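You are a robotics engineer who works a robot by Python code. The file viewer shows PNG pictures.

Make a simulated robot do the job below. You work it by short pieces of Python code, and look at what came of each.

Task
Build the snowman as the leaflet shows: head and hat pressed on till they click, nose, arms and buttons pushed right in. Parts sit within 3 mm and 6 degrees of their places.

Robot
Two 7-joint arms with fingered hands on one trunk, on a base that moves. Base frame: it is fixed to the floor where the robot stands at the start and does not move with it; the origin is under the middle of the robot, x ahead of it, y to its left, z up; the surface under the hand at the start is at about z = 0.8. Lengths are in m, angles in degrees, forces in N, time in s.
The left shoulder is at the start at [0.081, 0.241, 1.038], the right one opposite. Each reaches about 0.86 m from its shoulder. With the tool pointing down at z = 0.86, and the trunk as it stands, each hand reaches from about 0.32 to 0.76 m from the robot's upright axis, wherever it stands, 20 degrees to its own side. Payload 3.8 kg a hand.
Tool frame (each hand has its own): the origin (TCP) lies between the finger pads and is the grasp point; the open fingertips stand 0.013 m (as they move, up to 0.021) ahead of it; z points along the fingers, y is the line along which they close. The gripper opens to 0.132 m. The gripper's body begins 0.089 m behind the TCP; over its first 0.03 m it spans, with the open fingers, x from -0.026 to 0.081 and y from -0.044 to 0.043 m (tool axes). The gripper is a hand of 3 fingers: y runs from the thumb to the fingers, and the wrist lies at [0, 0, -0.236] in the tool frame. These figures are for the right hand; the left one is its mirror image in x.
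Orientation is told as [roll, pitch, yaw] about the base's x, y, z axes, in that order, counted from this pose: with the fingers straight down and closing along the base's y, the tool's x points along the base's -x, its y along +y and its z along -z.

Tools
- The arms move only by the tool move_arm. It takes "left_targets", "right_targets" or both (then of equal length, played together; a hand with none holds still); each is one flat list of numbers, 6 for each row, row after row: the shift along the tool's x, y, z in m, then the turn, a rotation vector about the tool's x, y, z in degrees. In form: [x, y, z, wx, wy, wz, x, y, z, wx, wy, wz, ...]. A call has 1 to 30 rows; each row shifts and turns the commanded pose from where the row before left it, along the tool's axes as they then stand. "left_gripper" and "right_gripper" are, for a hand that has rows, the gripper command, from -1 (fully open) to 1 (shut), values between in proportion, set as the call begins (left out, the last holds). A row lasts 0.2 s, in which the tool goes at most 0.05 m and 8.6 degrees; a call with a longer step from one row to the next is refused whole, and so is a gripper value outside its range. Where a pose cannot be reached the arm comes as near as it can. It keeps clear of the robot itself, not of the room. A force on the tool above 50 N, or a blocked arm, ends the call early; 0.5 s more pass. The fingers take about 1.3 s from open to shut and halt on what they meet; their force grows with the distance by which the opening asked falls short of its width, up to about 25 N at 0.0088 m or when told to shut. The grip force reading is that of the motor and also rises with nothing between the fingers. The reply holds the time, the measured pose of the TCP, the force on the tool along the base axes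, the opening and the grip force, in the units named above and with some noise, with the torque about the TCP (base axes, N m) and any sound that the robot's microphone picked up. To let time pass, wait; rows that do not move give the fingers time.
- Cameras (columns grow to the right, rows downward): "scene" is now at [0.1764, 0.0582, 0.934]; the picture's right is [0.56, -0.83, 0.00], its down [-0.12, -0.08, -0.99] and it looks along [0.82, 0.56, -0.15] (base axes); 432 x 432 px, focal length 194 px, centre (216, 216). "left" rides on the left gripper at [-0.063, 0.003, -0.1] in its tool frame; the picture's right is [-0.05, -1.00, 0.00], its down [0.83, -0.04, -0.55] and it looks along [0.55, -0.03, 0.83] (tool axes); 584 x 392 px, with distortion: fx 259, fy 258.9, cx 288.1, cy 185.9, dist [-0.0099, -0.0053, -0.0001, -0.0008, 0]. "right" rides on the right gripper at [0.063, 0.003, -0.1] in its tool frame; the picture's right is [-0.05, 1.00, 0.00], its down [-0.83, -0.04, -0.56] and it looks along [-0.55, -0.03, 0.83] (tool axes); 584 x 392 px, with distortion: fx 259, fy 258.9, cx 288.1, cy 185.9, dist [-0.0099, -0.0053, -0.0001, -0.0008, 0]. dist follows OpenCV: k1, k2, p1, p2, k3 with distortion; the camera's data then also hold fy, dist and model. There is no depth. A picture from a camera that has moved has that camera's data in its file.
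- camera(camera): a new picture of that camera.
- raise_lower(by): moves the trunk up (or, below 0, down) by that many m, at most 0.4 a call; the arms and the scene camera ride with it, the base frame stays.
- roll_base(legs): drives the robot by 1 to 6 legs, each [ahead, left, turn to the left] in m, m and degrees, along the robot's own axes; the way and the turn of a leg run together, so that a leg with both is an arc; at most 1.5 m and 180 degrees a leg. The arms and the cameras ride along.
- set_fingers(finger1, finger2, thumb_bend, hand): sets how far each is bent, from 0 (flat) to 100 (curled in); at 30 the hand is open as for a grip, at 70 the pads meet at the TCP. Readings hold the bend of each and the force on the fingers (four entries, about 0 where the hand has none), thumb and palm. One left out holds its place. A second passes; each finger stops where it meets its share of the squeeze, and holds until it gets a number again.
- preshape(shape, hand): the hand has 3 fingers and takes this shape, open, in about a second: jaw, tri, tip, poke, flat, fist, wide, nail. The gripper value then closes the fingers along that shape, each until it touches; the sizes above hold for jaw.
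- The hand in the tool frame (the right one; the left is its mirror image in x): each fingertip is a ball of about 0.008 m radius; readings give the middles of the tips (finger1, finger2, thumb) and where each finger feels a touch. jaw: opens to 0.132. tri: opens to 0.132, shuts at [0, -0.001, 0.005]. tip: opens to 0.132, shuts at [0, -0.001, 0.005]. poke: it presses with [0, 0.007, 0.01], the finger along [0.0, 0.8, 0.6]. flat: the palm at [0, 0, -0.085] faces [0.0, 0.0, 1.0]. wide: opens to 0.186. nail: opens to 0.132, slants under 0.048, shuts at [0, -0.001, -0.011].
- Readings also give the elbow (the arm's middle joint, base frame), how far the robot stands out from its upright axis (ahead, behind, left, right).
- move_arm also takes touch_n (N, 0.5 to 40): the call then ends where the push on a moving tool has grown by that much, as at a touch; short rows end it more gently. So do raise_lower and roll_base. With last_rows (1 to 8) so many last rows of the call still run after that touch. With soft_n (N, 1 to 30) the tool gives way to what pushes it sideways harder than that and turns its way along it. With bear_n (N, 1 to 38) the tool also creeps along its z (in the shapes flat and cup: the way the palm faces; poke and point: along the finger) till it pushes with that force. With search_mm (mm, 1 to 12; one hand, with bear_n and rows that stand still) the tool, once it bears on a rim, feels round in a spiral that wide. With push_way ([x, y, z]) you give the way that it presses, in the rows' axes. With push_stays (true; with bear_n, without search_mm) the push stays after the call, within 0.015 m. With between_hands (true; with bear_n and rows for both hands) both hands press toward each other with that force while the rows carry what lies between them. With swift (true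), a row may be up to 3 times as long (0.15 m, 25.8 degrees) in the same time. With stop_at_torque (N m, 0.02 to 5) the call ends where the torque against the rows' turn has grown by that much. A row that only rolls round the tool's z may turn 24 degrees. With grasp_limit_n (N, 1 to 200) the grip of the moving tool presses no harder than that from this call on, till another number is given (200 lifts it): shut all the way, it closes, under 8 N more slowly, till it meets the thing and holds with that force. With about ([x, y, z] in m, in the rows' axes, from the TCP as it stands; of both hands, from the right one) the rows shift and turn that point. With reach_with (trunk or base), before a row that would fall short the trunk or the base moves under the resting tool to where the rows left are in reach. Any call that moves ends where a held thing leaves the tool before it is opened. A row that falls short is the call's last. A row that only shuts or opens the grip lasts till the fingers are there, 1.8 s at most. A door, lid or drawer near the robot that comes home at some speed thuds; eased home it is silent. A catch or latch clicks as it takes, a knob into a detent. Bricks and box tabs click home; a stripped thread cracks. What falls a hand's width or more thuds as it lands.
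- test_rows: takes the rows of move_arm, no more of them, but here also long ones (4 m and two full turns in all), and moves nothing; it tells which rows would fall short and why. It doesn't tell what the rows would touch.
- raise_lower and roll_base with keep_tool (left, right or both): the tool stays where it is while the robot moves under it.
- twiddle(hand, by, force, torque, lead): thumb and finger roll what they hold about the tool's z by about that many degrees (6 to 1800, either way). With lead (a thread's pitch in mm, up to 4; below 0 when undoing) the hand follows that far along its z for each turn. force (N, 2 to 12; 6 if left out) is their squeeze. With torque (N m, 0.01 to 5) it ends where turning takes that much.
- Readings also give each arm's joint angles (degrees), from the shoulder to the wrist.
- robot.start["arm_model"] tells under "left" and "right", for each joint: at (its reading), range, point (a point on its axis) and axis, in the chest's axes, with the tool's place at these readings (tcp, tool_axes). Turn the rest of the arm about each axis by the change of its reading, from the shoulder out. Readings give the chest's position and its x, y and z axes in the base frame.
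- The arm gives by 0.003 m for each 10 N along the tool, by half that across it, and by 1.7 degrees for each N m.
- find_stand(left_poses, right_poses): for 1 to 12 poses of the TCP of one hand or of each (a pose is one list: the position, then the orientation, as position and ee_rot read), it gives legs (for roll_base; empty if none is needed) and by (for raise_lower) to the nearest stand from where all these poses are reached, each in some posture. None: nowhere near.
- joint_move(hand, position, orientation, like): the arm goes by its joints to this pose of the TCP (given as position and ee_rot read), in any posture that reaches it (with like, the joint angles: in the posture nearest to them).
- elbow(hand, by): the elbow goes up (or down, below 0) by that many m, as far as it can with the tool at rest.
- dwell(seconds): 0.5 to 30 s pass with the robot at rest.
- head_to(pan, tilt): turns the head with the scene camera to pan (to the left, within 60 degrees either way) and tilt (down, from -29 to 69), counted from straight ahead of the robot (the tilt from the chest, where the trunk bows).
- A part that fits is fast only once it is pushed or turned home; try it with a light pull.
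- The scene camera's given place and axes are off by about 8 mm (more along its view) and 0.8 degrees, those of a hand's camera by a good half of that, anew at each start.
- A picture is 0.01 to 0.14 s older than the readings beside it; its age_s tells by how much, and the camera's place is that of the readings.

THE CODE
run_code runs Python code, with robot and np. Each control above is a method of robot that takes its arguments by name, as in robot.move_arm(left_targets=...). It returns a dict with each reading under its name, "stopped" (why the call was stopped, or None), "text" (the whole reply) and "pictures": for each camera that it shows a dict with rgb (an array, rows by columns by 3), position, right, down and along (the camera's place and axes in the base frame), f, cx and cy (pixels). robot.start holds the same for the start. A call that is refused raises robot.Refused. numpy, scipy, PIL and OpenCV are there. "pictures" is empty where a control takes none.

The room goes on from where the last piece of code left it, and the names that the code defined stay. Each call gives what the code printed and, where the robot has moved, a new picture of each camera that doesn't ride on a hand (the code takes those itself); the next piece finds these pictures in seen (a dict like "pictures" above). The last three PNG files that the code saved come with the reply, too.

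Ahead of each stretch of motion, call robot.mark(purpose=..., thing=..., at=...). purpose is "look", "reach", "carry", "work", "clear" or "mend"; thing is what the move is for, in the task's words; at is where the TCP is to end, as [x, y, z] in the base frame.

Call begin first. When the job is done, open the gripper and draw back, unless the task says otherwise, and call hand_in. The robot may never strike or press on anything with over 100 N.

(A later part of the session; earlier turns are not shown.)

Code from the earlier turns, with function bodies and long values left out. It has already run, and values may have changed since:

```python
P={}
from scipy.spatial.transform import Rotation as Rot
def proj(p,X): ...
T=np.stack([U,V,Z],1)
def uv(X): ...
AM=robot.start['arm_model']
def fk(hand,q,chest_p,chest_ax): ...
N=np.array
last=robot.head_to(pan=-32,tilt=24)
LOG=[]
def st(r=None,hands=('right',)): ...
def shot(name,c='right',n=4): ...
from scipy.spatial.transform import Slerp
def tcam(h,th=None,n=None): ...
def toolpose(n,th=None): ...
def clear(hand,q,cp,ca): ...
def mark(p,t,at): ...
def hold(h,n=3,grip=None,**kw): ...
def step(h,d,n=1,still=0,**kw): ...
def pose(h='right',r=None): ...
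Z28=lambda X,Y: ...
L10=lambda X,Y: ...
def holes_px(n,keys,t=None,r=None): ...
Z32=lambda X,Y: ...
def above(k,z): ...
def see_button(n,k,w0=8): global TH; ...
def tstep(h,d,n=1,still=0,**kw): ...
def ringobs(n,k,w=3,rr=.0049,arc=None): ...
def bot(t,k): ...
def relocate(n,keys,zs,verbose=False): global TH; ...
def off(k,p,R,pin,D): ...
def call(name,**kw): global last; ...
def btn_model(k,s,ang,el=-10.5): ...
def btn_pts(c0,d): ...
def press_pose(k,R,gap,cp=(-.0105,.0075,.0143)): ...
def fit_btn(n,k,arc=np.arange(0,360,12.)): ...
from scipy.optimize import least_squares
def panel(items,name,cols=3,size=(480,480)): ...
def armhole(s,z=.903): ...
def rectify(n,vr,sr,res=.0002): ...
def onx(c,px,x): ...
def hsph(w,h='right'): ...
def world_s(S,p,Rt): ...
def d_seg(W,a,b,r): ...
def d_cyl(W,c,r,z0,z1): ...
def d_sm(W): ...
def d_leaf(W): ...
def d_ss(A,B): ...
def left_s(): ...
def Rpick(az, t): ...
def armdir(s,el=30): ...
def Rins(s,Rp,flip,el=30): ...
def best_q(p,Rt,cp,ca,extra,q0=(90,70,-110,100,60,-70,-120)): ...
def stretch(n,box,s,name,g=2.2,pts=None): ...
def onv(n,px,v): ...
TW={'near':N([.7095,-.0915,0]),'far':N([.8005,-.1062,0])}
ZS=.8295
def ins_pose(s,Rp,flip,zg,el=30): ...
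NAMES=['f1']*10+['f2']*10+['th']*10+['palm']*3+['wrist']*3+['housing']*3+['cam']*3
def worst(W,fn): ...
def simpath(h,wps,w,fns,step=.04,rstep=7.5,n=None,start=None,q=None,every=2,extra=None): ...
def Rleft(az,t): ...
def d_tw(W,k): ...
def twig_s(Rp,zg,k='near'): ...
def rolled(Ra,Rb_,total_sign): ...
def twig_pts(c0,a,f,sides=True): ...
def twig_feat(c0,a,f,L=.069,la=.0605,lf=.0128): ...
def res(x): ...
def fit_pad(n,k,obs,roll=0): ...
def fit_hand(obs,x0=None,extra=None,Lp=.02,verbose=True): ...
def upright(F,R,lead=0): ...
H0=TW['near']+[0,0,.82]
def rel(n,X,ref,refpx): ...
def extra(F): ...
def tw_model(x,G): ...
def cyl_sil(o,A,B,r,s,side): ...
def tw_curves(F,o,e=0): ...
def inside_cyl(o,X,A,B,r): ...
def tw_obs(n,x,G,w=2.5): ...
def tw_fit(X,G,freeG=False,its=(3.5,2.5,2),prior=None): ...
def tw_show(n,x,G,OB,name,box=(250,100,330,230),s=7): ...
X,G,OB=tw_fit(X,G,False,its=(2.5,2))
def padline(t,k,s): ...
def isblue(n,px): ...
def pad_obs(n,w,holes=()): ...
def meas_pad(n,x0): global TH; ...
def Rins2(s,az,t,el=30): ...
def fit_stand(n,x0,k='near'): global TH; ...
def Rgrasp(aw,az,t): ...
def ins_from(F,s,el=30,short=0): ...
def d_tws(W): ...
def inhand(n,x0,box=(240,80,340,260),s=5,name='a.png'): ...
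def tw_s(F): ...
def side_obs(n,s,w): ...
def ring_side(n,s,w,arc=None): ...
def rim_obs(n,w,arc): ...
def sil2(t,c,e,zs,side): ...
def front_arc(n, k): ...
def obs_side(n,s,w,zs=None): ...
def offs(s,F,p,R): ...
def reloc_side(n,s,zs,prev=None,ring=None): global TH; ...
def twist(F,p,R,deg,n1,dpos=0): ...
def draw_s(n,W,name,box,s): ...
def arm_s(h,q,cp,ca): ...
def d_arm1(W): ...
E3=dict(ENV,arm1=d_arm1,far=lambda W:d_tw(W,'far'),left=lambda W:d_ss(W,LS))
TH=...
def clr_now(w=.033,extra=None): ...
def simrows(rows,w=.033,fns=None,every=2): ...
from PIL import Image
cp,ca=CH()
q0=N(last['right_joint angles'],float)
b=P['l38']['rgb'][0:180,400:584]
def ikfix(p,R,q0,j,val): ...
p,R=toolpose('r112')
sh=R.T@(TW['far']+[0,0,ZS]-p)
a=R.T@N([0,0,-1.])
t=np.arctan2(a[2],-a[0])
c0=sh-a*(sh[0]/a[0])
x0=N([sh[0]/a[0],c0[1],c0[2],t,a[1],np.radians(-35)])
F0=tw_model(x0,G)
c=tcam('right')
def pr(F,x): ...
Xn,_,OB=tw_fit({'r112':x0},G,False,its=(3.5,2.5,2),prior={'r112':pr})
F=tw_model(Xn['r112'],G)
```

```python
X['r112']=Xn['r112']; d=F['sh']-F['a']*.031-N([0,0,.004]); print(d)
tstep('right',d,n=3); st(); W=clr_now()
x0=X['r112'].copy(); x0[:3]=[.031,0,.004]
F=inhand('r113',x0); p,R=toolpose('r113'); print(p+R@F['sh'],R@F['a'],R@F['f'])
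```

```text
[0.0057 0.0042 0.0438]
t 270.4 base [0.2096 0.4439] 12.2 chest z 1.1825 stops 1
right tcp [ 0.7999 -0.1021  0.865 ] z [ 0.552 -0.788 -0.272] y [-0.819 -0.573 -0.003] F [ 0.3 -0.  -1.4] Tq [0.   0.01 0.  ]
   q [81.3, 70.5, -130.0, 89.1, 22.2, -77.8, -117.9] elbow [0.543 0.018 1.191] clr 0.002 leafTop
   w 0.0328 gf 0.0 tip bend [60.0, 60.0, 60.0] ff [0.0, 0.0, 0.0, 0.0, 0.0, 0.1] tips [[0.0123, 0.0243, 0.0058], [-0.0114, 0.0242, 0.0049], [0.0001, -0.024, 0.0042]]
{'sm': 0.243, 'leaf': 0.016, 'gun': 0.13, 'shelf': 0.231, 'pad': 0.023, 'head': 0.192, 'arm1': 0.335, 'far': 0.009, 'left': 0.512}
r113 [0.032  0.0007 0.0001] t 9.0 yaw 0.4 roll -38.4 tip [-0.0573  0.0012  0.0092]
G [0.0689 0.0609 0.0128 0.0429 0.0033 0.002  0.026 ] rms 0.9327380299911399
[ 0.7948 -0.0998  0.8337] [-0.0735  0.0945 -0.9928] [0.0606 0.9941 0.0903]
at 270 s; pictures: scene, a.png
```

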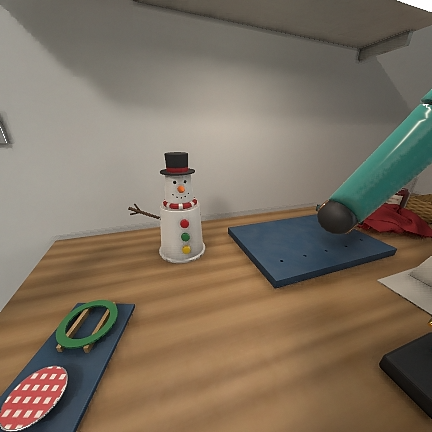

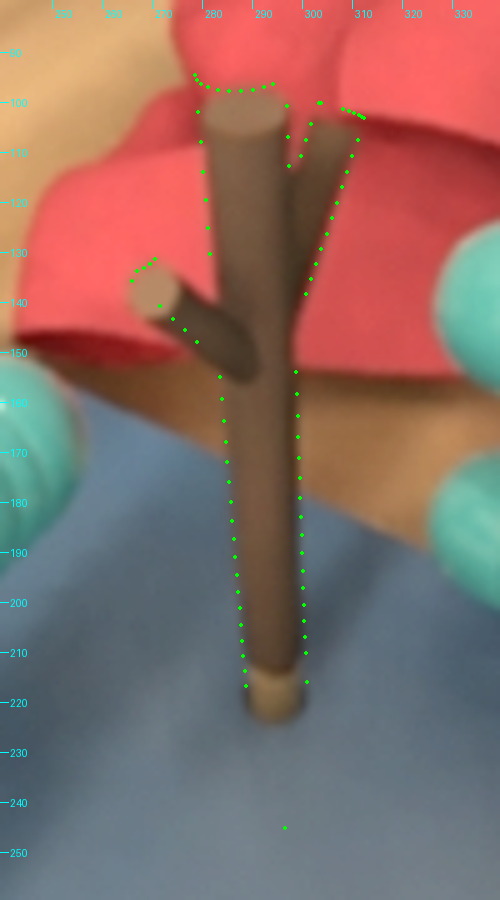

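```python
Fh,xh=fit_hand({'top':(288.5,102.5),'p':(270.5,137.5),'m':(305.5,105.5)},x0=N([.031,0,.004,.28,0,-.62,.02]))
def pr(F,x):
    sh=p+R@F['sh']; a=R@F['a']; return np.r_[(sh[2]-ZS)/.001,a[:2]/.02]
Xn,_,OB=tw_fit({'r113':xh[:6]},G,False,its=(2.5,2,2),prior={'r113':pr}); X['r113']=Xn['r113']; F=tw_model(X['r113'],G); print('sh world',p+R@F['sh'],'dir',R@F['a'],'f',R@F['f'])
tw_show('r113',X['r113'],G,OB,'a.png',(240,80,340,260),5)
prevq=None
for i,(nm,kw,r) in enumerate(LOG):
    if 'right_joint angles' not in r: continue
    q=N(r['right_joint angles'])
    if i>len(LOG)-75 and prevq is not None:
        rt=N(kw.get('right_targets',[])).reshape(-1,6)
        print(i,nm,len(rt),'mv %.3f rot %.0f'%(np.linalg.norm(rt[:,:3],axis=1).sum(),np.linalg.norm(rt[:,3:],axis=1).sum()),'j3 %.1f d %.1f'%(q[2],q[2]-prevq[2]),uv(r['right_position']).round(3),[k for k in kw if 'targets' not in k])
    prevq=q
```

```text
x [ 0.0345 -0.0002  0.0044] t 15.1 yaw -1.6 roll -33.6 pin 0.02 res 3.53 tip [-0.0526 -0.0018  0.0185]
r113 [0.0338 0.0007 0.0038] t 16.0 yaw -0.0 roll -35.0 tip [-0.0575  0.0007  0.0203]
G [0.0689 0.0609 0.0128 0.0429 0.0033 0.002  0.026 ] rms 0.39032727154522
sh world [ 0.7994 -0.1058  0.8307] dir [ 0.0032 -0.001  -1.    ] f [-0.0019  1.     -0.0008]
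94 move_arm 2 mv 0.000 rot 0 j3 -104.7 d 0.0 [0.703 0.173 0.834] []
95 move_arm 4 mv 0.028 rot 0 j3 -103.3 d 1.4 [0.701 0.173 0.86 ] []
96 move_arm 20 mv 0.238 rot 135 j3 -126.0 d -22.7 [0.751 0.376 0.874] []
97 move_arm 3 mv 0.015 rot 0 j3 -126.2 d -0.2 [0.765 0.375 0.872] []
98 move_arm 7 mv 0.019 rot 0 j3 -126.3 d -0.1 [0.782 0.375 0.866] ['touch_n']
99 move_arm 1 mv 0.000 rot 0 j3 -126.3 d 0.0 [0.784 0.374 0.865] ['right_gripper']
100 move_arm 2 mv 0.012 rot 0 j3 -126.1 d 0.2 [0.772 0.376 0.869] []
101 move_arm 4 mv 0.012 rot 1 j3 -127.0 d -0.9 [0.771 0.378 0.88 ] ['right_gripper']
102 move_arm 7 mv 0.003 rot 0 j3 -126.8 d 0.2 [0.776 0.377 0.88 ] ['bear_n', 'push_way']
103 move_arm 2 mv 0.008 rot 0 j3 -126.8 d 0.0 [0.775 0.379 0.88 ] []
104 move_arm 1 mv 0.000 rot 0 j3 -126.9 d -0.1 [0.775 0.379 0.88 ] ['right_gripper']
105 move_arm 4 mv 0.019 rot 0 j3 -127.5 d -0.6 [0.784 0.375 0.869] []
106 move_arm 4 mv 0.001 rot 0 j3 -127.6 d -0.1 [0.782 0.373 0.868] ['right_gripper', 'grasp_limit_n']
107 move_arm 3 mv 0.000 rot 0 j3 -127.6 d 0.0 [0.782 0.373 0.867] []
108 move_arm 5 mv 0.003 rot 0 j3 -127.6 d 0.0 [0.781 0.374 0.868] []
109 move_arm 5 mv 0.003 rot 0 j3 -127.5 d 0.1 [0.778 0.374 0.869] []
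110 move_arm 5 mv 0.006 rot 0 j3 -127.5 d 0.0 [0.782 0.372 0.868] ['bear_n', 'push_way']
111 move_arm 1 mv 0.000 rot 0 j3 -127.5 d 0.0 [0.781 0.373 0.868] ['right_gripper']
112 move_arm 22 mv 0.449 rot 135 j3 -108.1 d 19.4 [ 0.709 -0.019  0.864] ['right_gripper']
113 move_arm 4 mv 0.029 rot 1 j3 -112.1 d -4.0 [ 0.705 -0.022  0.837] []
114 move_arm 3 mv 0.004 rot 0 j3 -112.0 d 0.1 [ 0.703 -0.021  0.835] ['bear_n']
115 move_arm 1 mv 0.000 rot 0 j3 -112.0 d 0.0 [ 0.704 -0.02   0.834] ['right_gripper', 'grasp_limit_n']
116 move_arm 2 mv 0.000 rot 0 j3 -112.0 d 0.0 [ 0.704 -0.021  0.835] []
117 move_arm 4 mv 0.028 rot 0 j3 -110.4 d 1.6 [ 0.706 -0.02   0.86 ] []
118 move_arm 21 mv 0.427 rot 136 j3 -125.7 d -15.3 [0.751 0.375 0.905] []
119 move_arm 3 mv 0.015 rot 0 j3 -125.6 d 0.1 [0.765 0.377 0.904] []
120 move_arm 8 mv 0.023 rot 0 j3 -125.7 d -0.1 [0.784 0.375 0.899] ['touch_n']
121 move_arm 4 mv 0.002 rot 0 j3 -125.6 d 0.1 [0.785 0.377 0.898] ['bear_n', 'push_way']
122 move_arm 1 mv 0.000 rot 0 j3 -125.7 d -0.1 [0.785 0.377 0.898] ['right_gripper']
123 move_arm 0 mv 0.000 rot 0 j3 -125.7 d 0.0 [0.785 0.375 0.898] []
124 move_arm 0 mv 0.000 rot 0 j3 -125.7 d 0.0 [0.786 0.375 0.898] []
125 move_arm 0 mv 0.000 rot 0 j3 -125.7 d 0.0 [0.786 0.375 0.898] ['left_gripper']
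126 move_arm 18 mv 0.479 rot 124 j3 -109.6 d 16.1 [ 0.732 -0.047  0.896] ['right_gripper']
127 move_arm 6 mv 0.050 rot 0 j3 -109.6 d 0.0 [ 0.714 -0.087  0.872] []
128 move_arm 1 mv 0.000 rot 0 j3 -109.6 d 0.0 [ 0.715 -0.086  0.872] ['right_gripper', 'grasp_limit_n']
129 move_arm 2 mv 0.000 rot 0 j3 -109.6 d 0.0 [ 0.715 -0.086  0.872] []
130 move_arm 3 mv 0.010 rot 0 j3 -109.5 d 0.1 [ 0.713 -0.086  0.882] []
131 move_arm 5 mv 0.014 rot 0 j3 -109.3 d 0.2 [ 0.715 -0.086  0.895] []
132 dwell 0 mv 0.000 rot 0 j3 -109.3 d 0.0 [ 0.715 -0.086  0.895] ['seconds']
133 move_arm 3 mv 0.002 rot 13 j3 -106.8 d 2.5 [ 0.714 -0.086  0.894] ['grasp_limit_n']
134 move_arm 2 mv 0.002 rot 3 j3 -107.2 d -0.4 [ 0.716 -0.086  0.892] []
135 move_arm 4 mv 0.015 rot 0 j3 -106.9 d 0.3 [ 0.719 -0.087  0.889] ['touch_n']
136 move_arm 2 mv 0.005 rot 7 j3 -104.4 d 2.5 [ 0.714 -0.088  0.892] []
137 move_arm 4 mv 0.015 rot 0 j3 -104.1 d 0.3 [ 0.717 -0.085  0.88 ] ['touch_n']
138 move_arm 3 mv 0.009 rot 0 j3 -104.1 d 0.0 [ 0.717 -0.085  0.872] ['touch_n']
139 move_arm 1 mv 0.000 rot 0 j3 -104.1 d 0.0 [ 0.717 -0.085  0.872] ['right_gripper', 'grasp_limit_n']
140 move_arm 7 mv 0.003 rot 38 j3 -116.3 d -12.2 [ 0.719 -0.082  0.87 ] []
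141 move_arm 5 mv 0.001 rot 0 j3 -116.3 d 0.0 [ 0.717 -0.082  0.871] ['right_gripper', 'grasp_limit_n']
142 move_arm 2 mv 0.000 rot 0 j3 -116.3 d 0.0 [ 0.717 -0.082  0.871] []
143 move_arm 5 mv 0.026 rot 0 j3 -116.0 d 0.3 [ 0.72  -0.079  0.895] []
144 dwell 0 mv 0.000 rot 0 j3 -116.0 d 0.0 [ 0.72  -0.079  0.894] ['seconds']
145 move_arm 30 mv 0.656 rot 236 j3 -72.3 d 43.7 [0.808 0.51  0.959] []
146 move_arm 5 mv 0.054 rot 1 j3 -72.7 d -0.4 [0.845 0.484 0.933] []
147 move_arm 3 mv 0.008 rot 0 j3 -72.6 d 0.1 [0.847 0.475 0.93 ] []
148 move_arm 6 mv 0.015 rot 0 j3 -73.8 d -1.2 [0.844 0.462 0.923] ['touch_n']
149 move_arm 7 mv 0.017 rot 0 j3 -73.7 d 0.1 [0.846 0.454 0.919] ['touch_n']
150 move_arm 6 mv 0.001 rot 0 j3 -73.7 d 0.0 [0.846 0.453 0.919] ['bear_n', 'push_way']
151 move_arm 1 mv 0.004 rot 0 j3 -73.7 d 0.0 [0.846 0.454 0.918] []
152 move_arm 6 mv 0.003 rot 0 j3 -73.6 d 0.1 [0.845 0.453 0.916] ['bear_n', 'push_way']
153 move_arm 1 mv 0.001 rot 0 j3 -73.5 d 0.1 [0.845 0.454 0.917] []
154 move_arm 1 mv 0.000 rot 0 j3 -73.6 d -0.1 [0.846 0.453 0.916] ['right_gripper']
155 move_arm 5 mv 0.001 rot 0 j3 -73.6 d 0.0 [0.846 0.453 0.916] ['right_gripper', 'grasp_limit_n']
156 move_arm 3 mv 0.001 rot 4 j3 -72.4 d 1.2 [0.846 0.453 0.916] []
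157 move_arm 1 mv 0.000 rot 0 j3 -72.4 d 0.0 [0.847 0.451 0.917] ['right_gripper']
158 move_arm 2 mv 0.002 rot 0 j3 -72.4 d 0.0 [0.844 0.454 0.915] []
159 move_arm 4 mv 0.000 rot 0 j3 -72.4 d 0.0 [0.844 0.454 0.915] ['right_gripper', 'grasp_limit_n']
160 move_arm 6 mv 0.001 rot 10 j3 -74.5 d -2.1 [0.842 0.453 0.914] []
161 move_arm 4 mv 0.001 rot 2 j3 -74.9 d -0.4 [0.842 0.453 0.915] []
162 move_arm 1 mv 0.000 rot 0 j3 -74.9 d 0.0 [0.842 0.453 0.915] ['right_gripper']
163 move_arm 9 mv 0.224 rot 59 j3 -88.3 d -13.4 [0.712 0.348 0.967] []
164 move_arm 15 mv 0.214 rot 125 j3 -124.6 d -36.3 [0.727 0.137 0.944] []
165 move_arm 11 mv 0.225 rot 88 j3 -123.5 d 1.1 [ 0.777 -0.064  0.87 ] []
166 elbow 0 mv 0.000 rot 0 j3 -141.2 d -17.7 [ 0.777 -0.065  0.869] ['hand', 'by']
167 move_arm 3 mv 0.044 rot 0 j3 -130.0 d 11.2 [ 0.8   -0.102  0.865] []
at 270 s; pictures: a.png
```

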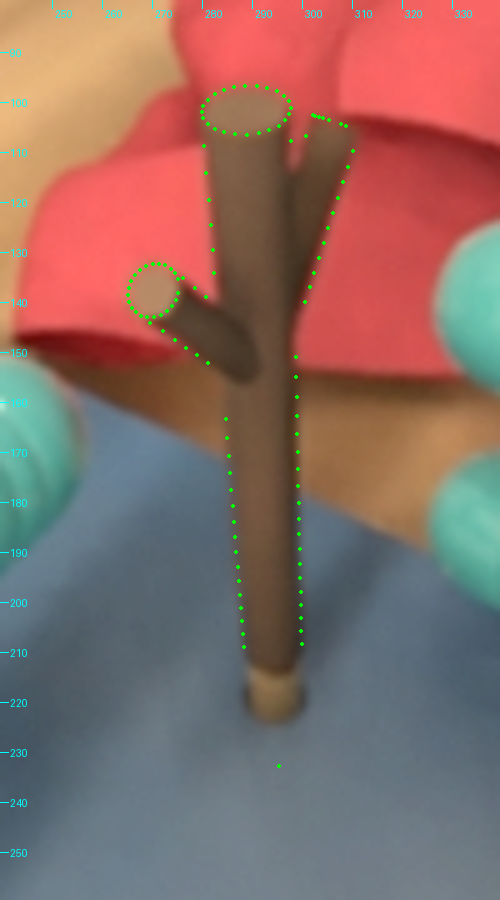

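```python
d=F['sh']-F['a']*.0308-N([0,0,.004]); print(d)
tstep('right',d,n=1); W=clr_now()
hold('right',3,grip=1,grasp_limit_n=6); st()
for _ in range(3):
    if last['right_grip_force']>5: break
    hold('right',2); print(last['right_grip_force'],last['right_grip_width'])
x0=X['r113'].copy(); x0[:3]=[.031,0,.004]
shot('r114'); Xn,_,OB=tw_fit({'r114':x0},G,False,its=(3.5,2.5,2)); X['r114']=Xn['r114']; F=tw_model(X['r114'],G); tw_show('r114',X['r114'],G,OB,'a.png',(240,80,340,260),5)
p,R=toolpose('r114'); print(p+R@F['sh'],R@F['a'],R@F['f']); st()
```

```text
[-0.0029  0.0007  0.0006]
{'sm': 0.245, 'leaf': 0.012, 'gun': 0.128, 'shelf': 0.235, 'pad': 0.022, 'head': 0.193, 'arm1': 0.336, 'far': 0.01, 'left': 0.513}
   [ move_arm ] left_mean force : [-0.04 -0.1  -0.07]
   [ move_arm ] right_mean force : [ 0.06  0.11 -0.15]
   [ move_arm ] right_touch : [[0.0106, 0.002, 0.0034], [-0.0107, 0.0035, 0.0069], [0.0008, -0.0039, 0.0054]]
t 273.3 base [0.2096 0.4439] 12.2 chest z 1.1821 stops 1
right tcp [ 0.7984 -0.1025  0.8647] z [ 0.555 -0.786 -0.274] y [-0.817 -0.576 -0.004] F [ 0.6 -0.3 -0.2] Tq [ 0.    0.01 -0.03]
   q [80.0, 71.1, -128.0, 89.2, 21.2, -78.2, -118.6] elbow [0.536 0.016 1.189] clr -0.002 leafTop
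   w 0.0018 gf 5.9 tip bend [70.0, 70.0, 69.0] ff [3.7, 2.0, 0.1, 0.1, 6.1, 0.1] tips [[0.0116, 0.008, 0.0065], [-0.0121, 0.0091, 0.0044], [-0.001, -0.0119, 0.0038]]
r114 [ 0.031  -0.0004  0.0051] t 15.3 yaw 1.4 roll -25.0 tip [-0.055   0.0011  0.0202]
G [0.0689 0.0609 0.0128 0.0429 0.0033 0.002  0.026 ] rms 0.41045316008558164
[ 0.7998 -0.1068  0.8312] [-0.0233 -0.0031 -0.9997] [-0.1772  0.9841  0.0011]
t 273.3 base [0.2096 0.4439] 12.2 chest z 1.1821 stops 1
right tcp [ 0.7984 -0.1025  0.8647] z [ 0.555 -0.786 -0.274] y [-0.817 -0.576 -0.004] F [ 0.6 -0.3 -0.2] Tq [ 0.    0.01 -0.03]
   q [80.0, 71.1, -128.0, 89.2, 21.2, -78.2, -118.6] elbow [0.536 0.016 1.189] clr -0.002 leafTop
   w 0.0018 gf 5.9 tip bend [70.0, 70.0, 69.0] ff [3.7, 2.0, 0.1, 0.1, 6.1, 0.1] tips [[0.0116, 0.008, 0.0065], [-0.0121, 0.0091, 0.0044], [-0.001, -0.0119, 0.0038]]
at 273 s; pictures: scene, a.png
```

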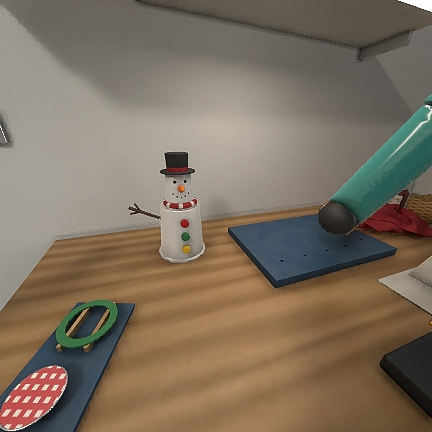

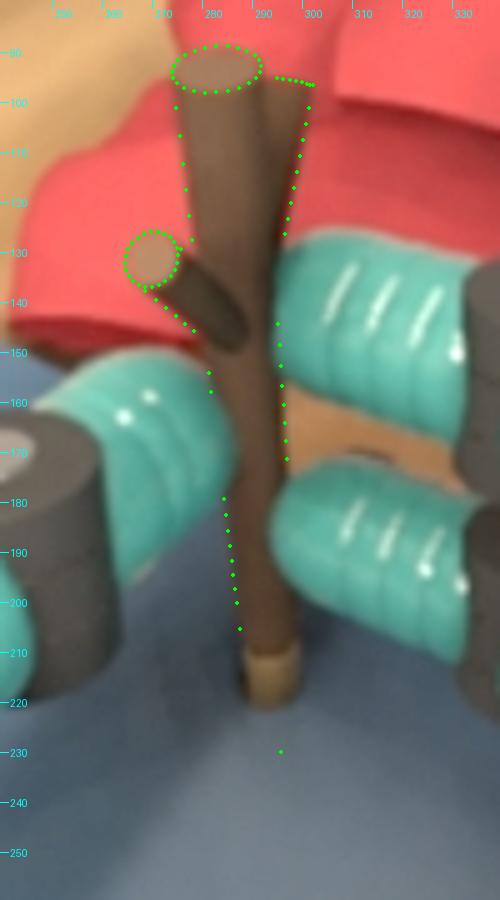

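```python
print(NAMES if len(NAMES)<100 else NAMES[:100])
for roll in (-20,-25,-30,-35,-40,-45):
    x=X['r114'].copy(); x[5]=np.radians(roll); Fx=tw_model(x,G)
    pi,Ri=ins_from(Fx,-1,short=.0045)
    for w in (.002,.02):
        W=world_s(hsph(w),pi,Ri); print(roll,w,'z',Ri[:,2].round(2),worst(W,d_sm))
```

```text
['f1', 'f1', 'f1', 'f1', 'f1', 'f1', 'f1', 'f1', 'f1', 'f1', 'f2', 'f2', 'f2', 'f2', 'f2', 'f2', 'f2', 'f2', 'f2', 'f2', 'th', 'th', 'th', 'th', 'th', 'th', 'th', 'th', 'th', 'th', 'palm', 'palm', 'palm', 'wrist', 'wrist', 'wrist', 'housing', 'housing', 'housing', 'cam', 'cam', 'cam']
-20 0.002 z [ 0.33 -0.23 -0.91] [('housing6', -0.0077), ('palm1', -0.002), ('housing7', -0.0008)]
-20 0.02 z [ 0.33 -0.23 -0.91] [('housing6', -0.0077), ('palm1', -0.002), ('housing7', -0.0008)]
-25 0.002 z [ 0.41 -0.22 -0.89] [('palm1', 0.0002), ('housing6', 0.0013), ('th9', 0.0029)]
-25 0.02 z [ 0.41 -0.22 -0.89] [('palm1', 0.0002), ('housing6', 0.0013), ('th9', 0.0029)]
-30 0.002 z [ 0.48 -0.2  -0.85] [('palm1', 0.004), ('th8', 0.005), ('th9', 0.005)]
-30 0.02 z [ 0.48 -0.2  -0.85] [('palm1', 0.004), ('th8', 0.0043), ('th9', 0.005)]
-35 0.002 z [ 0.55 -0.18 -0.81] [('th8', 0.0069), ('th9', 0.0086), ('palm1', 0.0093)]
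-35 0.02 z [ 0.55 -0.18 -0.81] [('th8', 0.0059), ('th9', 0.0086), ('palm1', 0.0093)]
-40 0.002 z [ 0.62 -0.15 -0.77] [('th8', 0.0099), ('th7', 0.0129), ('housing6', 0.0133)]
-40 0.02 z [ 0.62 -0.15 -0.77] [('th8', 0.0087), ('th7', 0.0105), ('th6', 0.012)]
-45 0.002 z [ 0.68 -0.13 -0.72] [('th6', 0.0132), ('th3', 0.0133), ('th2', 0.0137)]
-45 0.02 z [ 0.68 -0.13 -0.72] [('th6', 0.0114), ('th7', 0.012), ('th8', 0.0126)]
at 273 s; pictures: none, as the robot has not moved
```

```python
def ik(hand,p,R,cp,ca,q0,w=0.0005):
    lo,hi=np.array(AM[hand]['range']).T; m=.08*(hi-lo)
    q0=np.clip(q0,lo+.01,hi-.01)
    def f(q):
        pp,RR,_,_=fk(hand,q,cp,ca)
        return np.r_[(pp-p)*100,Rot.from_matrix(RR@R.T).as_rotvec()*20,(q-q0)*w,.004*np.maximum(0,lo+m-q),.004*np.maximum(0,q-hi+m)]
    s=least_squares(f,q0,bounds=(lo,hi),max_nfev=60)
    return s.x,np.linalg.norm(s.fun[:3])/100,np.degrees(np.linalg.norm(s.fun[3:6])/20)
def ins2(F,x,phi,el,short):
    xx=x.copy(); xx[5]=-np.radians(phi); return ins_from(tw_model(xx,G),-1,el,short)
for phi,el in ((28,28),(29,27.5),(30,28),(30,27.5),(35,28)):
    pi,Ri=ins2(F,X['r114'],phi,el,.0045); W=world_s(hsph(.016),pi,Ri); print(phi,el,worst(W,d_sm))
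pp,Ri=ins2(F,X['r114'],33,28.5,.040); print(pp,Ri)
p,R=toolpose('r114'); pk=uv(pose('right')[0])
E4={k:v for k,v in E3.items() if k not in('far',)}
Ra=T.T@pose('right')[1]; sl=Slerp([0,1],Rot.from_matrix([Ra,Ri]))
wps=[(pk+[0,0,.026],None),(pk+[.004,.03,.065],T@sl(.15).as_matrix()),(N([.818,.10,.955]),T@sl(.65).as_matrix()),(pp-armdir(-1)*.035,T@sl(.97).as_matrix()),(pp,T@Ri)]
_=simpath('right',wps,.003,E4,extra=tw_s(F),every=1,step=.03)
```

```text
28 28 [('palm1', 0.0051), ('th8', 0.0077), ('th9', 0.0077)]
29 27.5 [('palm1', 0.0067), ('th8', 0.0087), ('th9', 0.0091)]
30 28 [('palm1', 0.0069), ('th8', 0.008), ('th9', 0.0087)]
30 27.5 [('palm1', 0.0076), ('th8', 0.0089), ('th9', 0.0097)]
35 28 [('th8', 0.0095), ('th9', 0.0121), ('palm1', 0.0122)]
[0.8382 0.2583 0.9322] [[ 0.0996 -0.844   0.527 ]
 [-0.962  -0.217  -0.1657]
 [ 0.2542 -0.4905 -0.8336]]
  0 [ 0.798 -0.102  0.893] [  82.   77. -125.   94.   20.  -79. -123.] e0 sm 0.247 leaf 0.013 gun 0.136 shelf 0.237 pad 0.010 head 0.200 arm1 0.340 left 0.509
  1 [ 0.8   -0.085  0.92 ] [  87.   81. -123.   99.   24.  -78. -126.] e0 sm 0.243 leaf 0.029 gun 0.154 shelf 0.232 pad 0.037 head 0.207 arm1 0.340 left 0.495
  2 [ 0.803 -0.062  0.933] [  90.   83. -121.  103.   28.  -77. -127.] e0 sm 0.230 leaf 0.047 gun 0.168 shelf 0.224 pad 0.050 head 0.209 arm1 0.334 left 0.480
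  3 [ 0.805 -0.037  0.94 ] [  92.   84. -119.  105.   32.  -76. -128.] e0 sm 0.218 leaf 0.064 gun 0.181 shelf 0.216 pad 0.058 head 0.210 arm1 0.328 left 0.464
  4 [ 0.808 -0.007  0.946] [  94.   83. -116.  106.   37.  -76. -128.] e0 sm 0.206 leaf 0.081 gun 0.194 shelf 0.207 pad 0.066 head 0.210 arm1 0.321 left 0.447
  5 [0.81  0.024 0.95 ] [  96.   83. -114.  108.   41.  -75. -127.] e0 sm 0.195 leaf 0.098 gun 0.206 shelf 0.199 pad 0.072 head 0.209 arm1 0.314 left 0.430
  6 [0.813 0.055 0.953] [  97.   82. -112.  108.   46.  -75. -125.] e0 sm 0.185 leaf 0.112 gun 0.217 shelf 0.190 pad 0.077 head 0.208 arm1 0.296 left 0.414
  7 [0.816 0.087 0.955] [  97.   80. -110.  108.   49.  -74. -124.] e0 sm 0.166 leaf 0.124 gun 0.228 shelf 0.182 pad 0.082 head 0.206 arm1 0.276 left 0.400
  8 [0.82  0.116 0.955] [  98.   78. -108.  108.   53.  -72. -122.] e0 sm 0.145 leaf 0.132 gun 0.231 shelf 0.175 pad 0.085 head 0.204 arm1 0.255 left 0.387
  9 [0.825 0.146 0.954] [  98.   76. -106.  106.   56.  -71. -120.] e0 sm 0.121 leaf 0.137 gun 0.230 shelf 0.168 pad 0.087 head 0.201 arm1 0.227 left 0.374
  10 [0.83  0.176 0.953] [  98.   74. -104.  105.   58.  -69. -118.] e0 sm 0.096 leaf 0.141 gun 0.228 shelf 0.162 pad 0.090 head 0.198 arm1 0.194 left 0.361
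  11 [0.835 0.205 0.952] [  97.   72. -102.  104.   60.  -67. -116.] e0 sm 0.064 leaf 0.142 gun 0.226 shelf 0.157 pad 0.092 head 0.195 arm1 0.162 left 0.349
  12 [0.838 0.233 0.949] [  97.   70. -100.  103.   61.  -66. -114.] e0 sm 0.034 leaf 0.142 gun 0.223 shelf 0.154 pad 0.092 head 0.191 arm1 0.132 left 0.336
  13 [0.838 0.258 0.932] [  95.   66. -100.  101.   60.  -65. -110.] e0 sm 0.008 leaf 0.137 gun 0.218 shelf 0.156 pad 0.077 head 0.186 arm1 0.105 left 0.313
min {'sm': 0.008, 'leaf': 0.013, 'gun': 0.136, 'shelf': 0.154, 'pad': 0.01, 'head': 0.186, 'arm1': 0.105, 'left': 0.313} 14 rows
at 273 s; pictures: none, as the robot has not moved
```

```python
mark('carry','second twig arm',ins2(F,X['r114'],30,28,.0045)[0])
step('right',[0,0,.026],n=4); st(); W=clr_now(.003)
shot('r115'); Xn,_,OB=tw_fit({'r115':X['r114']},G,False,its=(3.5,2.5,2)); X['r115']=Xn['r115']; F=tw_model(X['r115'],G); tw_show('r115',X['r115'],G,OB,'a.png',(240,80,340,260),5)
p,R=toolpose('r115'); print('tip',p+R@F['tip'])
```

```text
t 274.6 base [0.2096 0.4439] 12.2 chest z 1.1815 stops 1
right tcp [ 0.797  -0.1037  0.8896] z [ 0.555 -0.786 -0.274] y [-0.817 -0.576 -0.004] F [-0.8 -0.4  0.4] Tq [ 0.02 -0.01  0.02]
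   q [81.2, 76.2, -124.0, 93.6, 19.6, -80.0, -123.1] elbow [ 0.522 -0.006  1.203] clr -0.003 leafTop
   w 0.0011 gf 6.2 tip bend [72.0, 71.0, 71.0] ff [0.1, 0.0, 0.0, 0.0, 0.0, 0.0] tips [[0.0121, 0.0034, 0.0044], [-0.0119, 0.005, 0.0043], [-0.0002, -0.0053, 0.0017]]
{'sm': 0.247, 'leaf': 0.012, 'gun': 0.134, 'shelf': 0.238, 'pad': 0.047, 'head': 0.2, 'arm1': 0.34, 'far': -0.008, 'left': 0.509}
r115 [0.0331 0.0005 0.0158] t 19.0 yaw 2.1 roll -32.0 tip [-0.0558  0.0027  0.035 ]
G [0.0689 0.0609 0.0128 0.0429 0.0033 0.002  0.026 ] rms 1.0444271499943274
tip [ 0.8025 -0.118   0.8252]
at 275 s; pictures: scene, a.png
```

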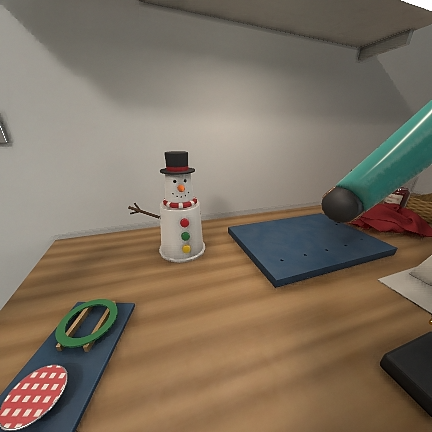

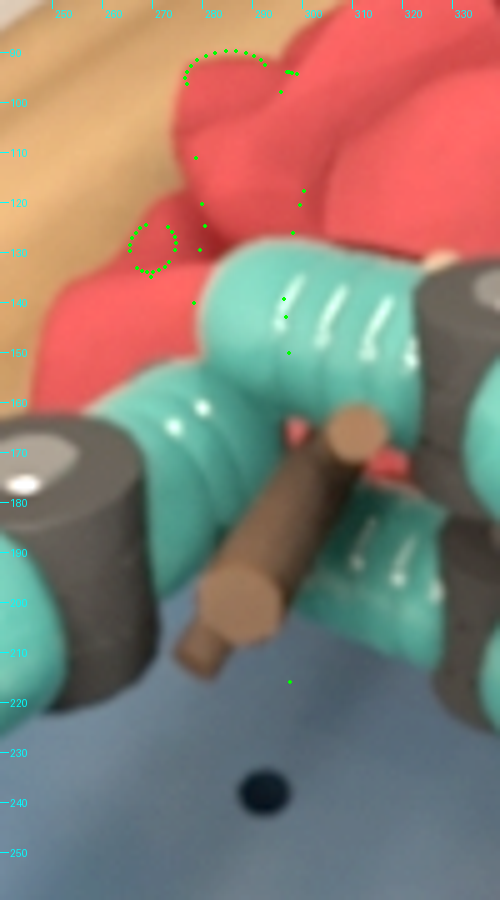

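```python
Image.fromarray(np.clip(P['r115']['rgb'].astype(float)*1.4,0,255).astype('uint8')).resize((1168,784),Image.LANCZOS).save('b.png')
stretch('r115',(255,110,355,250),7,'a.png',1.9)
shot('l39','left',8); stretch('l39',(340,20,420,80),12,'c.png',1.8)
print(last['text'])
```

```text
time: 274.6
left_position: [0.3387, 0.8779, 1.0301]
left_ee_rot: [0.4, -79.0, -36.1]
left_ft_force: [-0.2, 0.2, 0.1]
left_wrist_torque: [-0.04, 0.0, 0.0]
left_grip_width: 0.0762
left_grip_force: 0.0
left_shape: jaw
left_bend: [47.0, 47.0, 47.0]
left_finger forces: [0.0, 0.0, 0.0, 0.0, 0.0, 0.0]
left_fingertips: [[-0.012, 0.0459, 0.0053], [0.0115, 0.0463, 0.0052], [-0.0002, -0.0472, 0.0041]]
left_joint angles: [39.2, 64.1, -33.4, 104.1, -43.8, 36.5, -158.6]
left_elbow: [-0.1487, 0.9973, 1.0703]
right_position: [0.7703, 0.2294, 0.8896]
right_ee_rot: [-0.8, 74.1, 148.4]
right_ft_force: [-0.6, -0.7, 0.4]
right_wrist_torque: [0.02, 0.0, 0.02]
right_grip_width: 0.0011
right_grip_force: 6.2
right_shape: tip
right_bend: [72.0, 71.0, 71.0]
right_finger forces: [0.1, 0.0, 0.0, 0.0, 0.0, 0.0]
right_fingertips: [[0.0121, 0.0034, 0.0044], [-0.0119, 0.005, 0.0043], [-0.0002, -0.0053, 0.0017]]
right_joint angles: [81.2, 76.2, -124.0, 93.6, 19.6, -80.0, -123.1]
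right_elbow: [0.4788, 0.2068, 1.2031]
right joints allow a turn about the tool's z of: [360.0, -60.0]
trunk travel left (down, up): [-0.48, 0.002]
robot x, y, heading: [0.0109, 0.4908, 36.2]
stands out: [0.554, 0.28, 0.581, 0.676]
chest position: [0.0002, 0.4814, 1.1815]
chest axes: [[0.7999, 0.5851, -0.1336], [-0.5903, 0.8072, 0.0], [0.1078, 0.0789, 0.991]]
head pan, tilt: [-31.9, 24.0]
stops so far: 1
at 275 s; pictures: b.png, a.png, c.png
```

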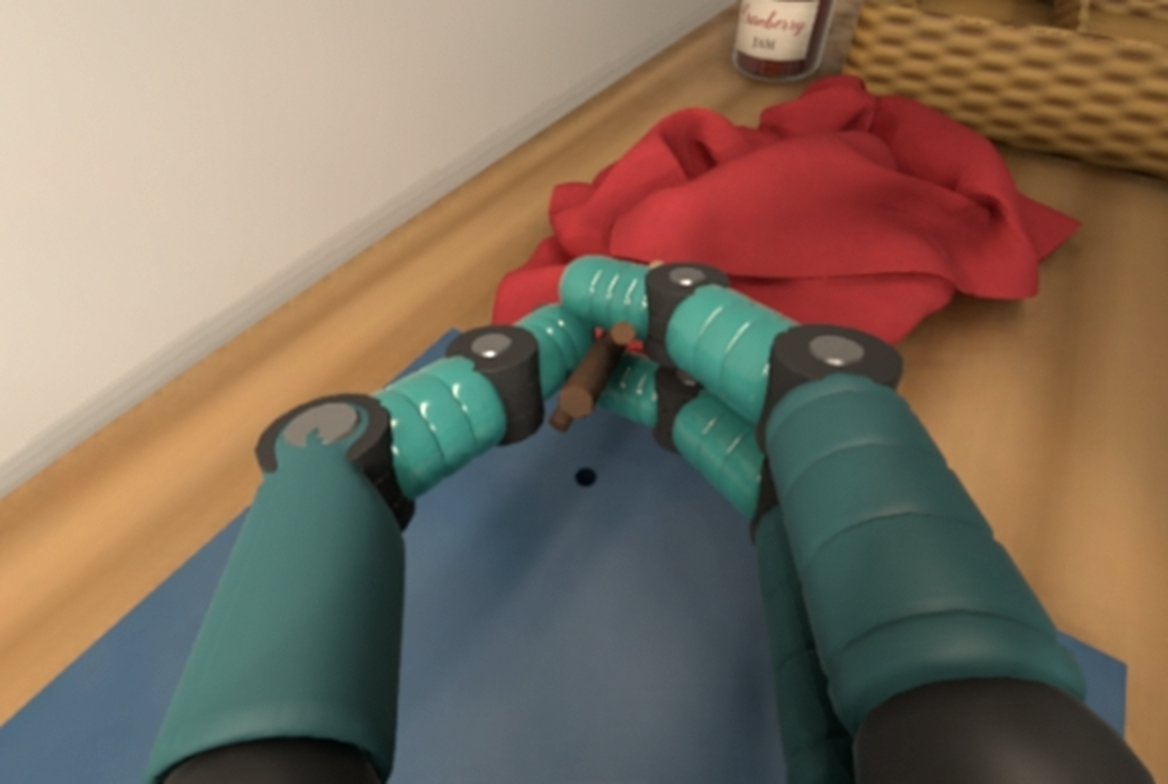

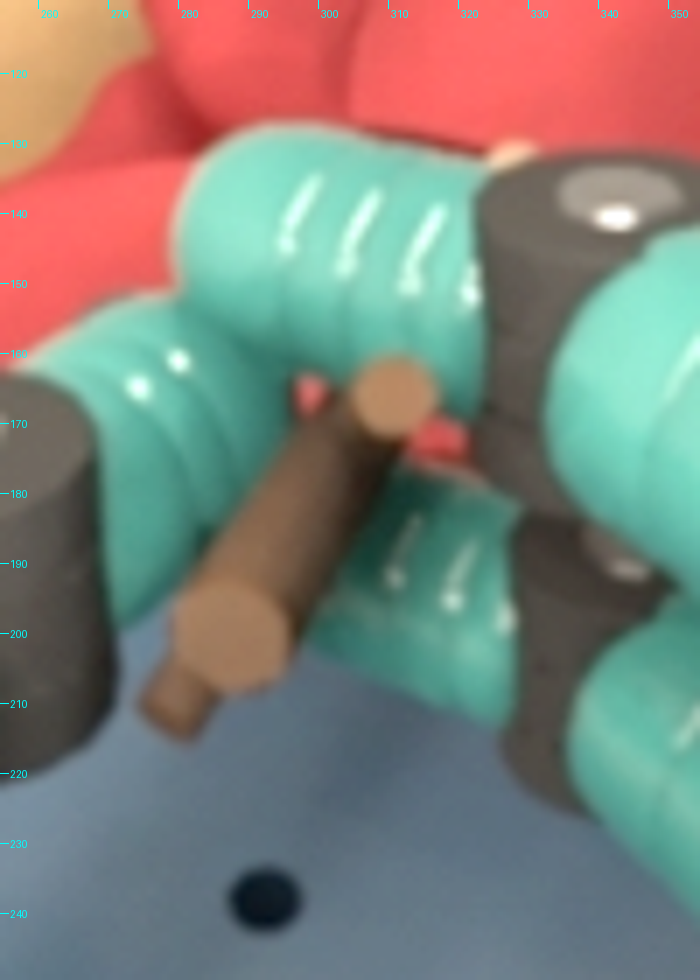

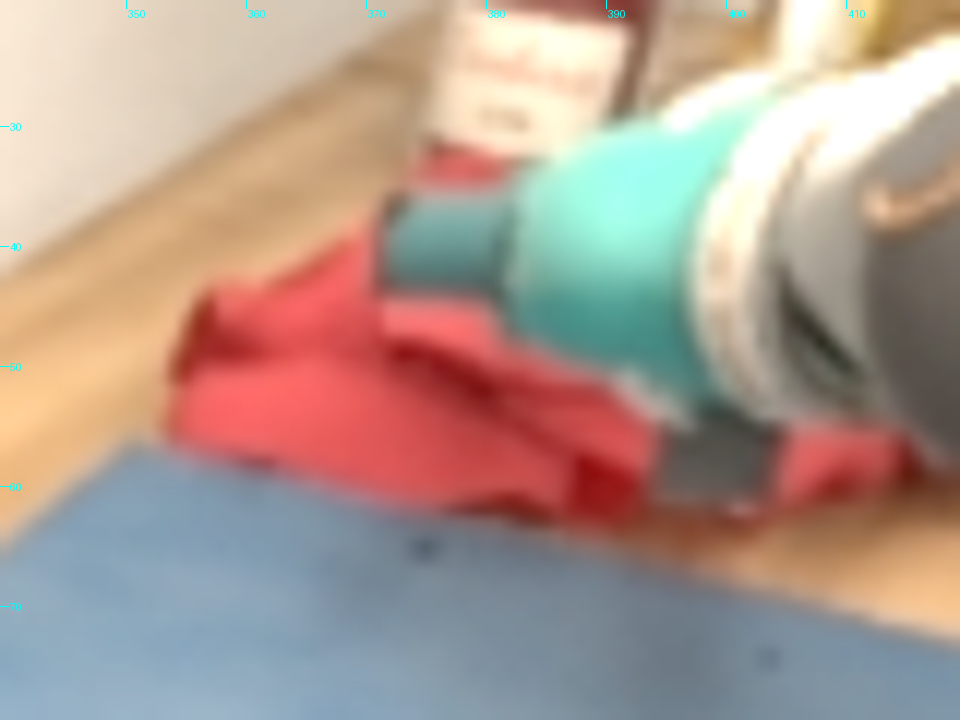

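```python
c=tcam('right')
def tw6(v):
    Rm=Rot.from_rotvec(v[3:6]).as_matrix(); a=Rm[:,2]; f=Rm[:,0]; c0=v[:3]; L,la,lf,lj,r1,r2,Lp=G
    return dict(sh=c0,a=a,f=f,top=c0-a*L,p=c0-a*la+f*lf,m=c0-a*la-f*lf,j=c0-a*lj,tip=c0+a*Lp,r1=r1,r2=r2)
def fit6(obs,radii,a0,f0,sh0):
    a0=N(a0,float);a0/=np.linalg.norm(a0);f0=N(f0,float);f0-=a0*(f0@a0);f0/=np.linalg.norm(f0)
    v0=np.r_[sh0,Rot.from_matrix(np.stack([f0,np.cross(a0,f0),a0],1)).as_rotvec()]
    def res(v):
        F=tw6(v); r=[(proj(c,F[k])[0]-N(o[:2]))/o[2] for k,o in obs.items()]
        for k,(rr,px) in radii.items(): r.append([(259*rr/((F[k]-c['position'])@c['along'])-px)/.3])
        return np.concatenate(r)
    s=least_squares(res,v0,x_scale=[.001]*3+[.02]*3); F=tw6(s.x); print('res',s.fun.round(1)); print({k:np.round(v,4) for k,v in F.items() if k[0]!='r'}); return F,s.x
Fc,vc=fit6({'top':(287.5,200.3,.4),'p':(311,166,.4),'m':(278.5,211.5,1),'tip':(328,133.5,1)},{'top':(.0033,8.4),'p':(.002,5.8)},[-.3,.2,.9],[.7,.6,0],[-.01,.01,.04])
p,R=toolpose('r115'); print({k:(p+R@Fc[k]).round(4) for k in('top','p','m','j','sh','tip')},R@Fc['a'],R@Fc['f'])
stretch('r115',(255,110,355,250),7,'a.png',1.9,pts=np.concatenate([proj(c,Fc[k]) for k in('top','p','m','j','sh','tip')]))
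print([ (nm,{k:v for k,v in r.items() if 'sound' in k or 'heard' in k}) for nm,kw,r in LOG[-2:]])
```

```text
res [ 0.3 -0.4 -0.3  0.4 -0.2  0.1  0.1 -0.1  2.1 -1.1]
{'sh': array([-0.0048,  0.0184,  0.0388]), 'a': array([-0.127 ,  0.2829,  0.9507]), 'f': array([ 0.8483,  0.5277, -0.0438]), 'top': array([ 0.0039, -0.0011, -0.0267]), 'p': array([ 0.0137,  0.0079, -0.0196]), 'm': array([-0.008 , -0.0056, -0.0185]), 'j': array([ 0.0006,  0.0062, -0.002 ]), 'tip': array([-0.0081,  0.0257,  0.0635])}
{'top': array([ 0.7807, -0.081 ,  0.8997]), 'p': array([ 0.7788, -0.094 ,  0.9072]), 'm': array([ 0.7871, -0.0821,  0.886 ]), 'j': array([ 0.7879, -0.1039,  0.8897]), 'sh': array([ 0.7998, -0.1417,  0.8731]), 'tip': array([ 0.8069, -0.1645,  0.8631])} [ 0.2762 -0.8804 -0.3855] [-0.3236 -0.4628  0.8253]
[('move_arm', {}), ('move_arm', {})]
at 275 s; pictures: a.png
```

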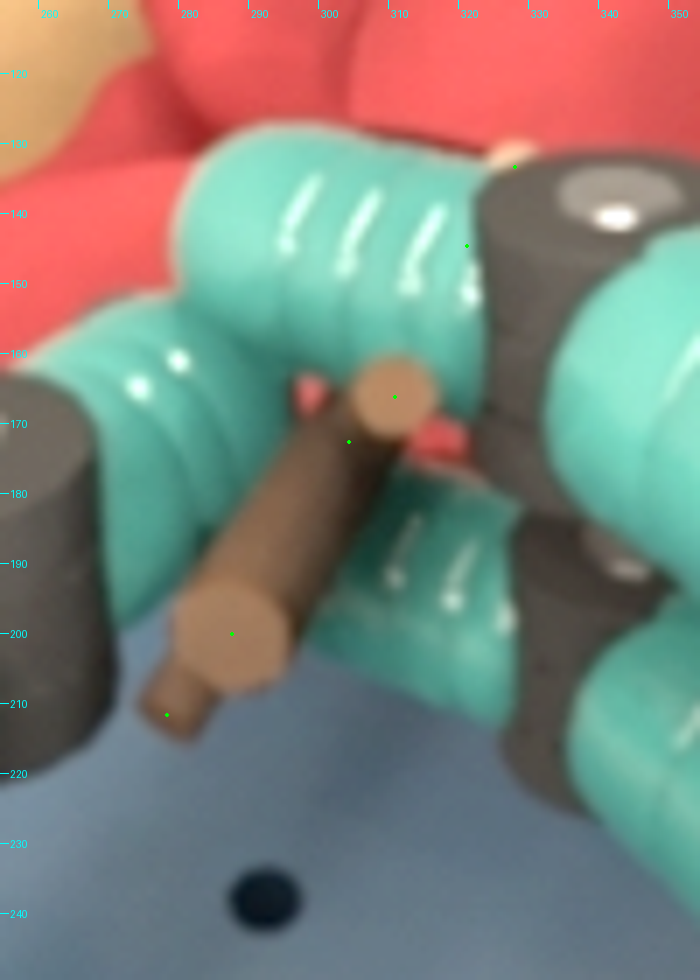

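```python
print(H0,{k:np.round(v,4) for k,v in TH.items() if not k.startswith('e_')})
shot('s37','scene',8); stretch('s37',(220,205,410,295),6,'a.png',1.6)
stretch('l39',(300,50,440,145),8,'b.png',1.5)
```

```text
[ 0.7095 -0.0915  0.82  ] {'m_right': array([-0.0011,  0.0037, -0.0009,  0.003 ,  0.0028, -0.0029]), 'm_left': array([ 0.0024,  0.002 ,  0.0114, -0.004 , -0.0023,  0.0054]), 'm_scene': array([-0.0012, -0.0076, -0.0051,  0.0087, -0.0002, -0.015 ]), 'green': array([0.6989, 0.1735, 0.8272]), 'yellow': array([0.6989, 0.1087, 0.8273]), 'red': array([ 0.6994, -0.0213,  0.8264]), 'nosetip': array([0.6992, 0.0437, 0.8564]), 'padFL': array([0.653 , 0.2231, 0.803 ]), 'padBL': array([0.8875, 0.2241, 0.8204]), 'h1': array([0.7861, 0.3704, 0.8343]), 'h2': array([0.7879, 0.3704, 0.8665]), 'h3': array([0.7901, 0.3704, 0.8981]), 'scarf': array([0.7544, 0.1765, 0.8288]), 'scarf_r': np.float64(0.0391), 'btop': array([0.8378, 0.3693, 0.9246]), 'btop_r': np.float64(0.046), 'ring': array([0.8368, 0.3706, 0.9776]), 'ring_ri': np.float64(0.0127), 'htop': array([0.8193, 0.0739, 0.8809]), 'htop_r': np.float64(0.0281), 'hbot_r': np.float64(0.0326), 'hh': array([0.843 , 0.3702, 0.9979]), 'hb': array([0.8465, 0.3692, 1.0236]), 'b2': array([0.8424, 0.3701]), 'hat': array([ 0.819 , -0.0203,  0.8598]), 'hat_r': np.float64(0.025), 'brim_r': np.float64(0.0382), 'brim_z': np.float64(0.8209), 'ht': array([0.8445, 0.3693]), 'h2d': array([0.845 , 0.3695]), 'x14': array([ 0.8214, -0.0199]), 'x15': array([0.8455, 0.3693]), 'br': np.float64(0.0379), 'cr': np.float64(0.0237), 'y14': array([ 0.8226, -0.021 ]), 'y15': array([0.8481, 0.3691]), 'yt': array([0.6991, 0.109 , 0.83  ]), 'yr': np.float64(0.0093), 'ht3': array([0.8428, 0.3702, 1.0393]), 'sm': array([ 0.844 ,  0.3677, -0.0006]), 'phi': np.float64(3.1169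), 'rim_r': np.float64(0.0522), 'bt': array([0.0003, 0.0025, 0.005 ]), 'ring_r': np.float64(0.0049), 'hb3': array([ 0.02  , -0.1745,  0.    ]), 'hb_r': np.float64(0.003), 'C1': array([ 0.6501, -0.1364]), 'C2': array([ 0.89  , -0.1362]), 'Hr': array([ 0.6993, -0.0212]), 'zh': np.float64(0.8947), 'hoff': np.float64(0.0), 'ring2': np.float64(0.0051)}
at 275 s; pictures: a.png, b.png
```

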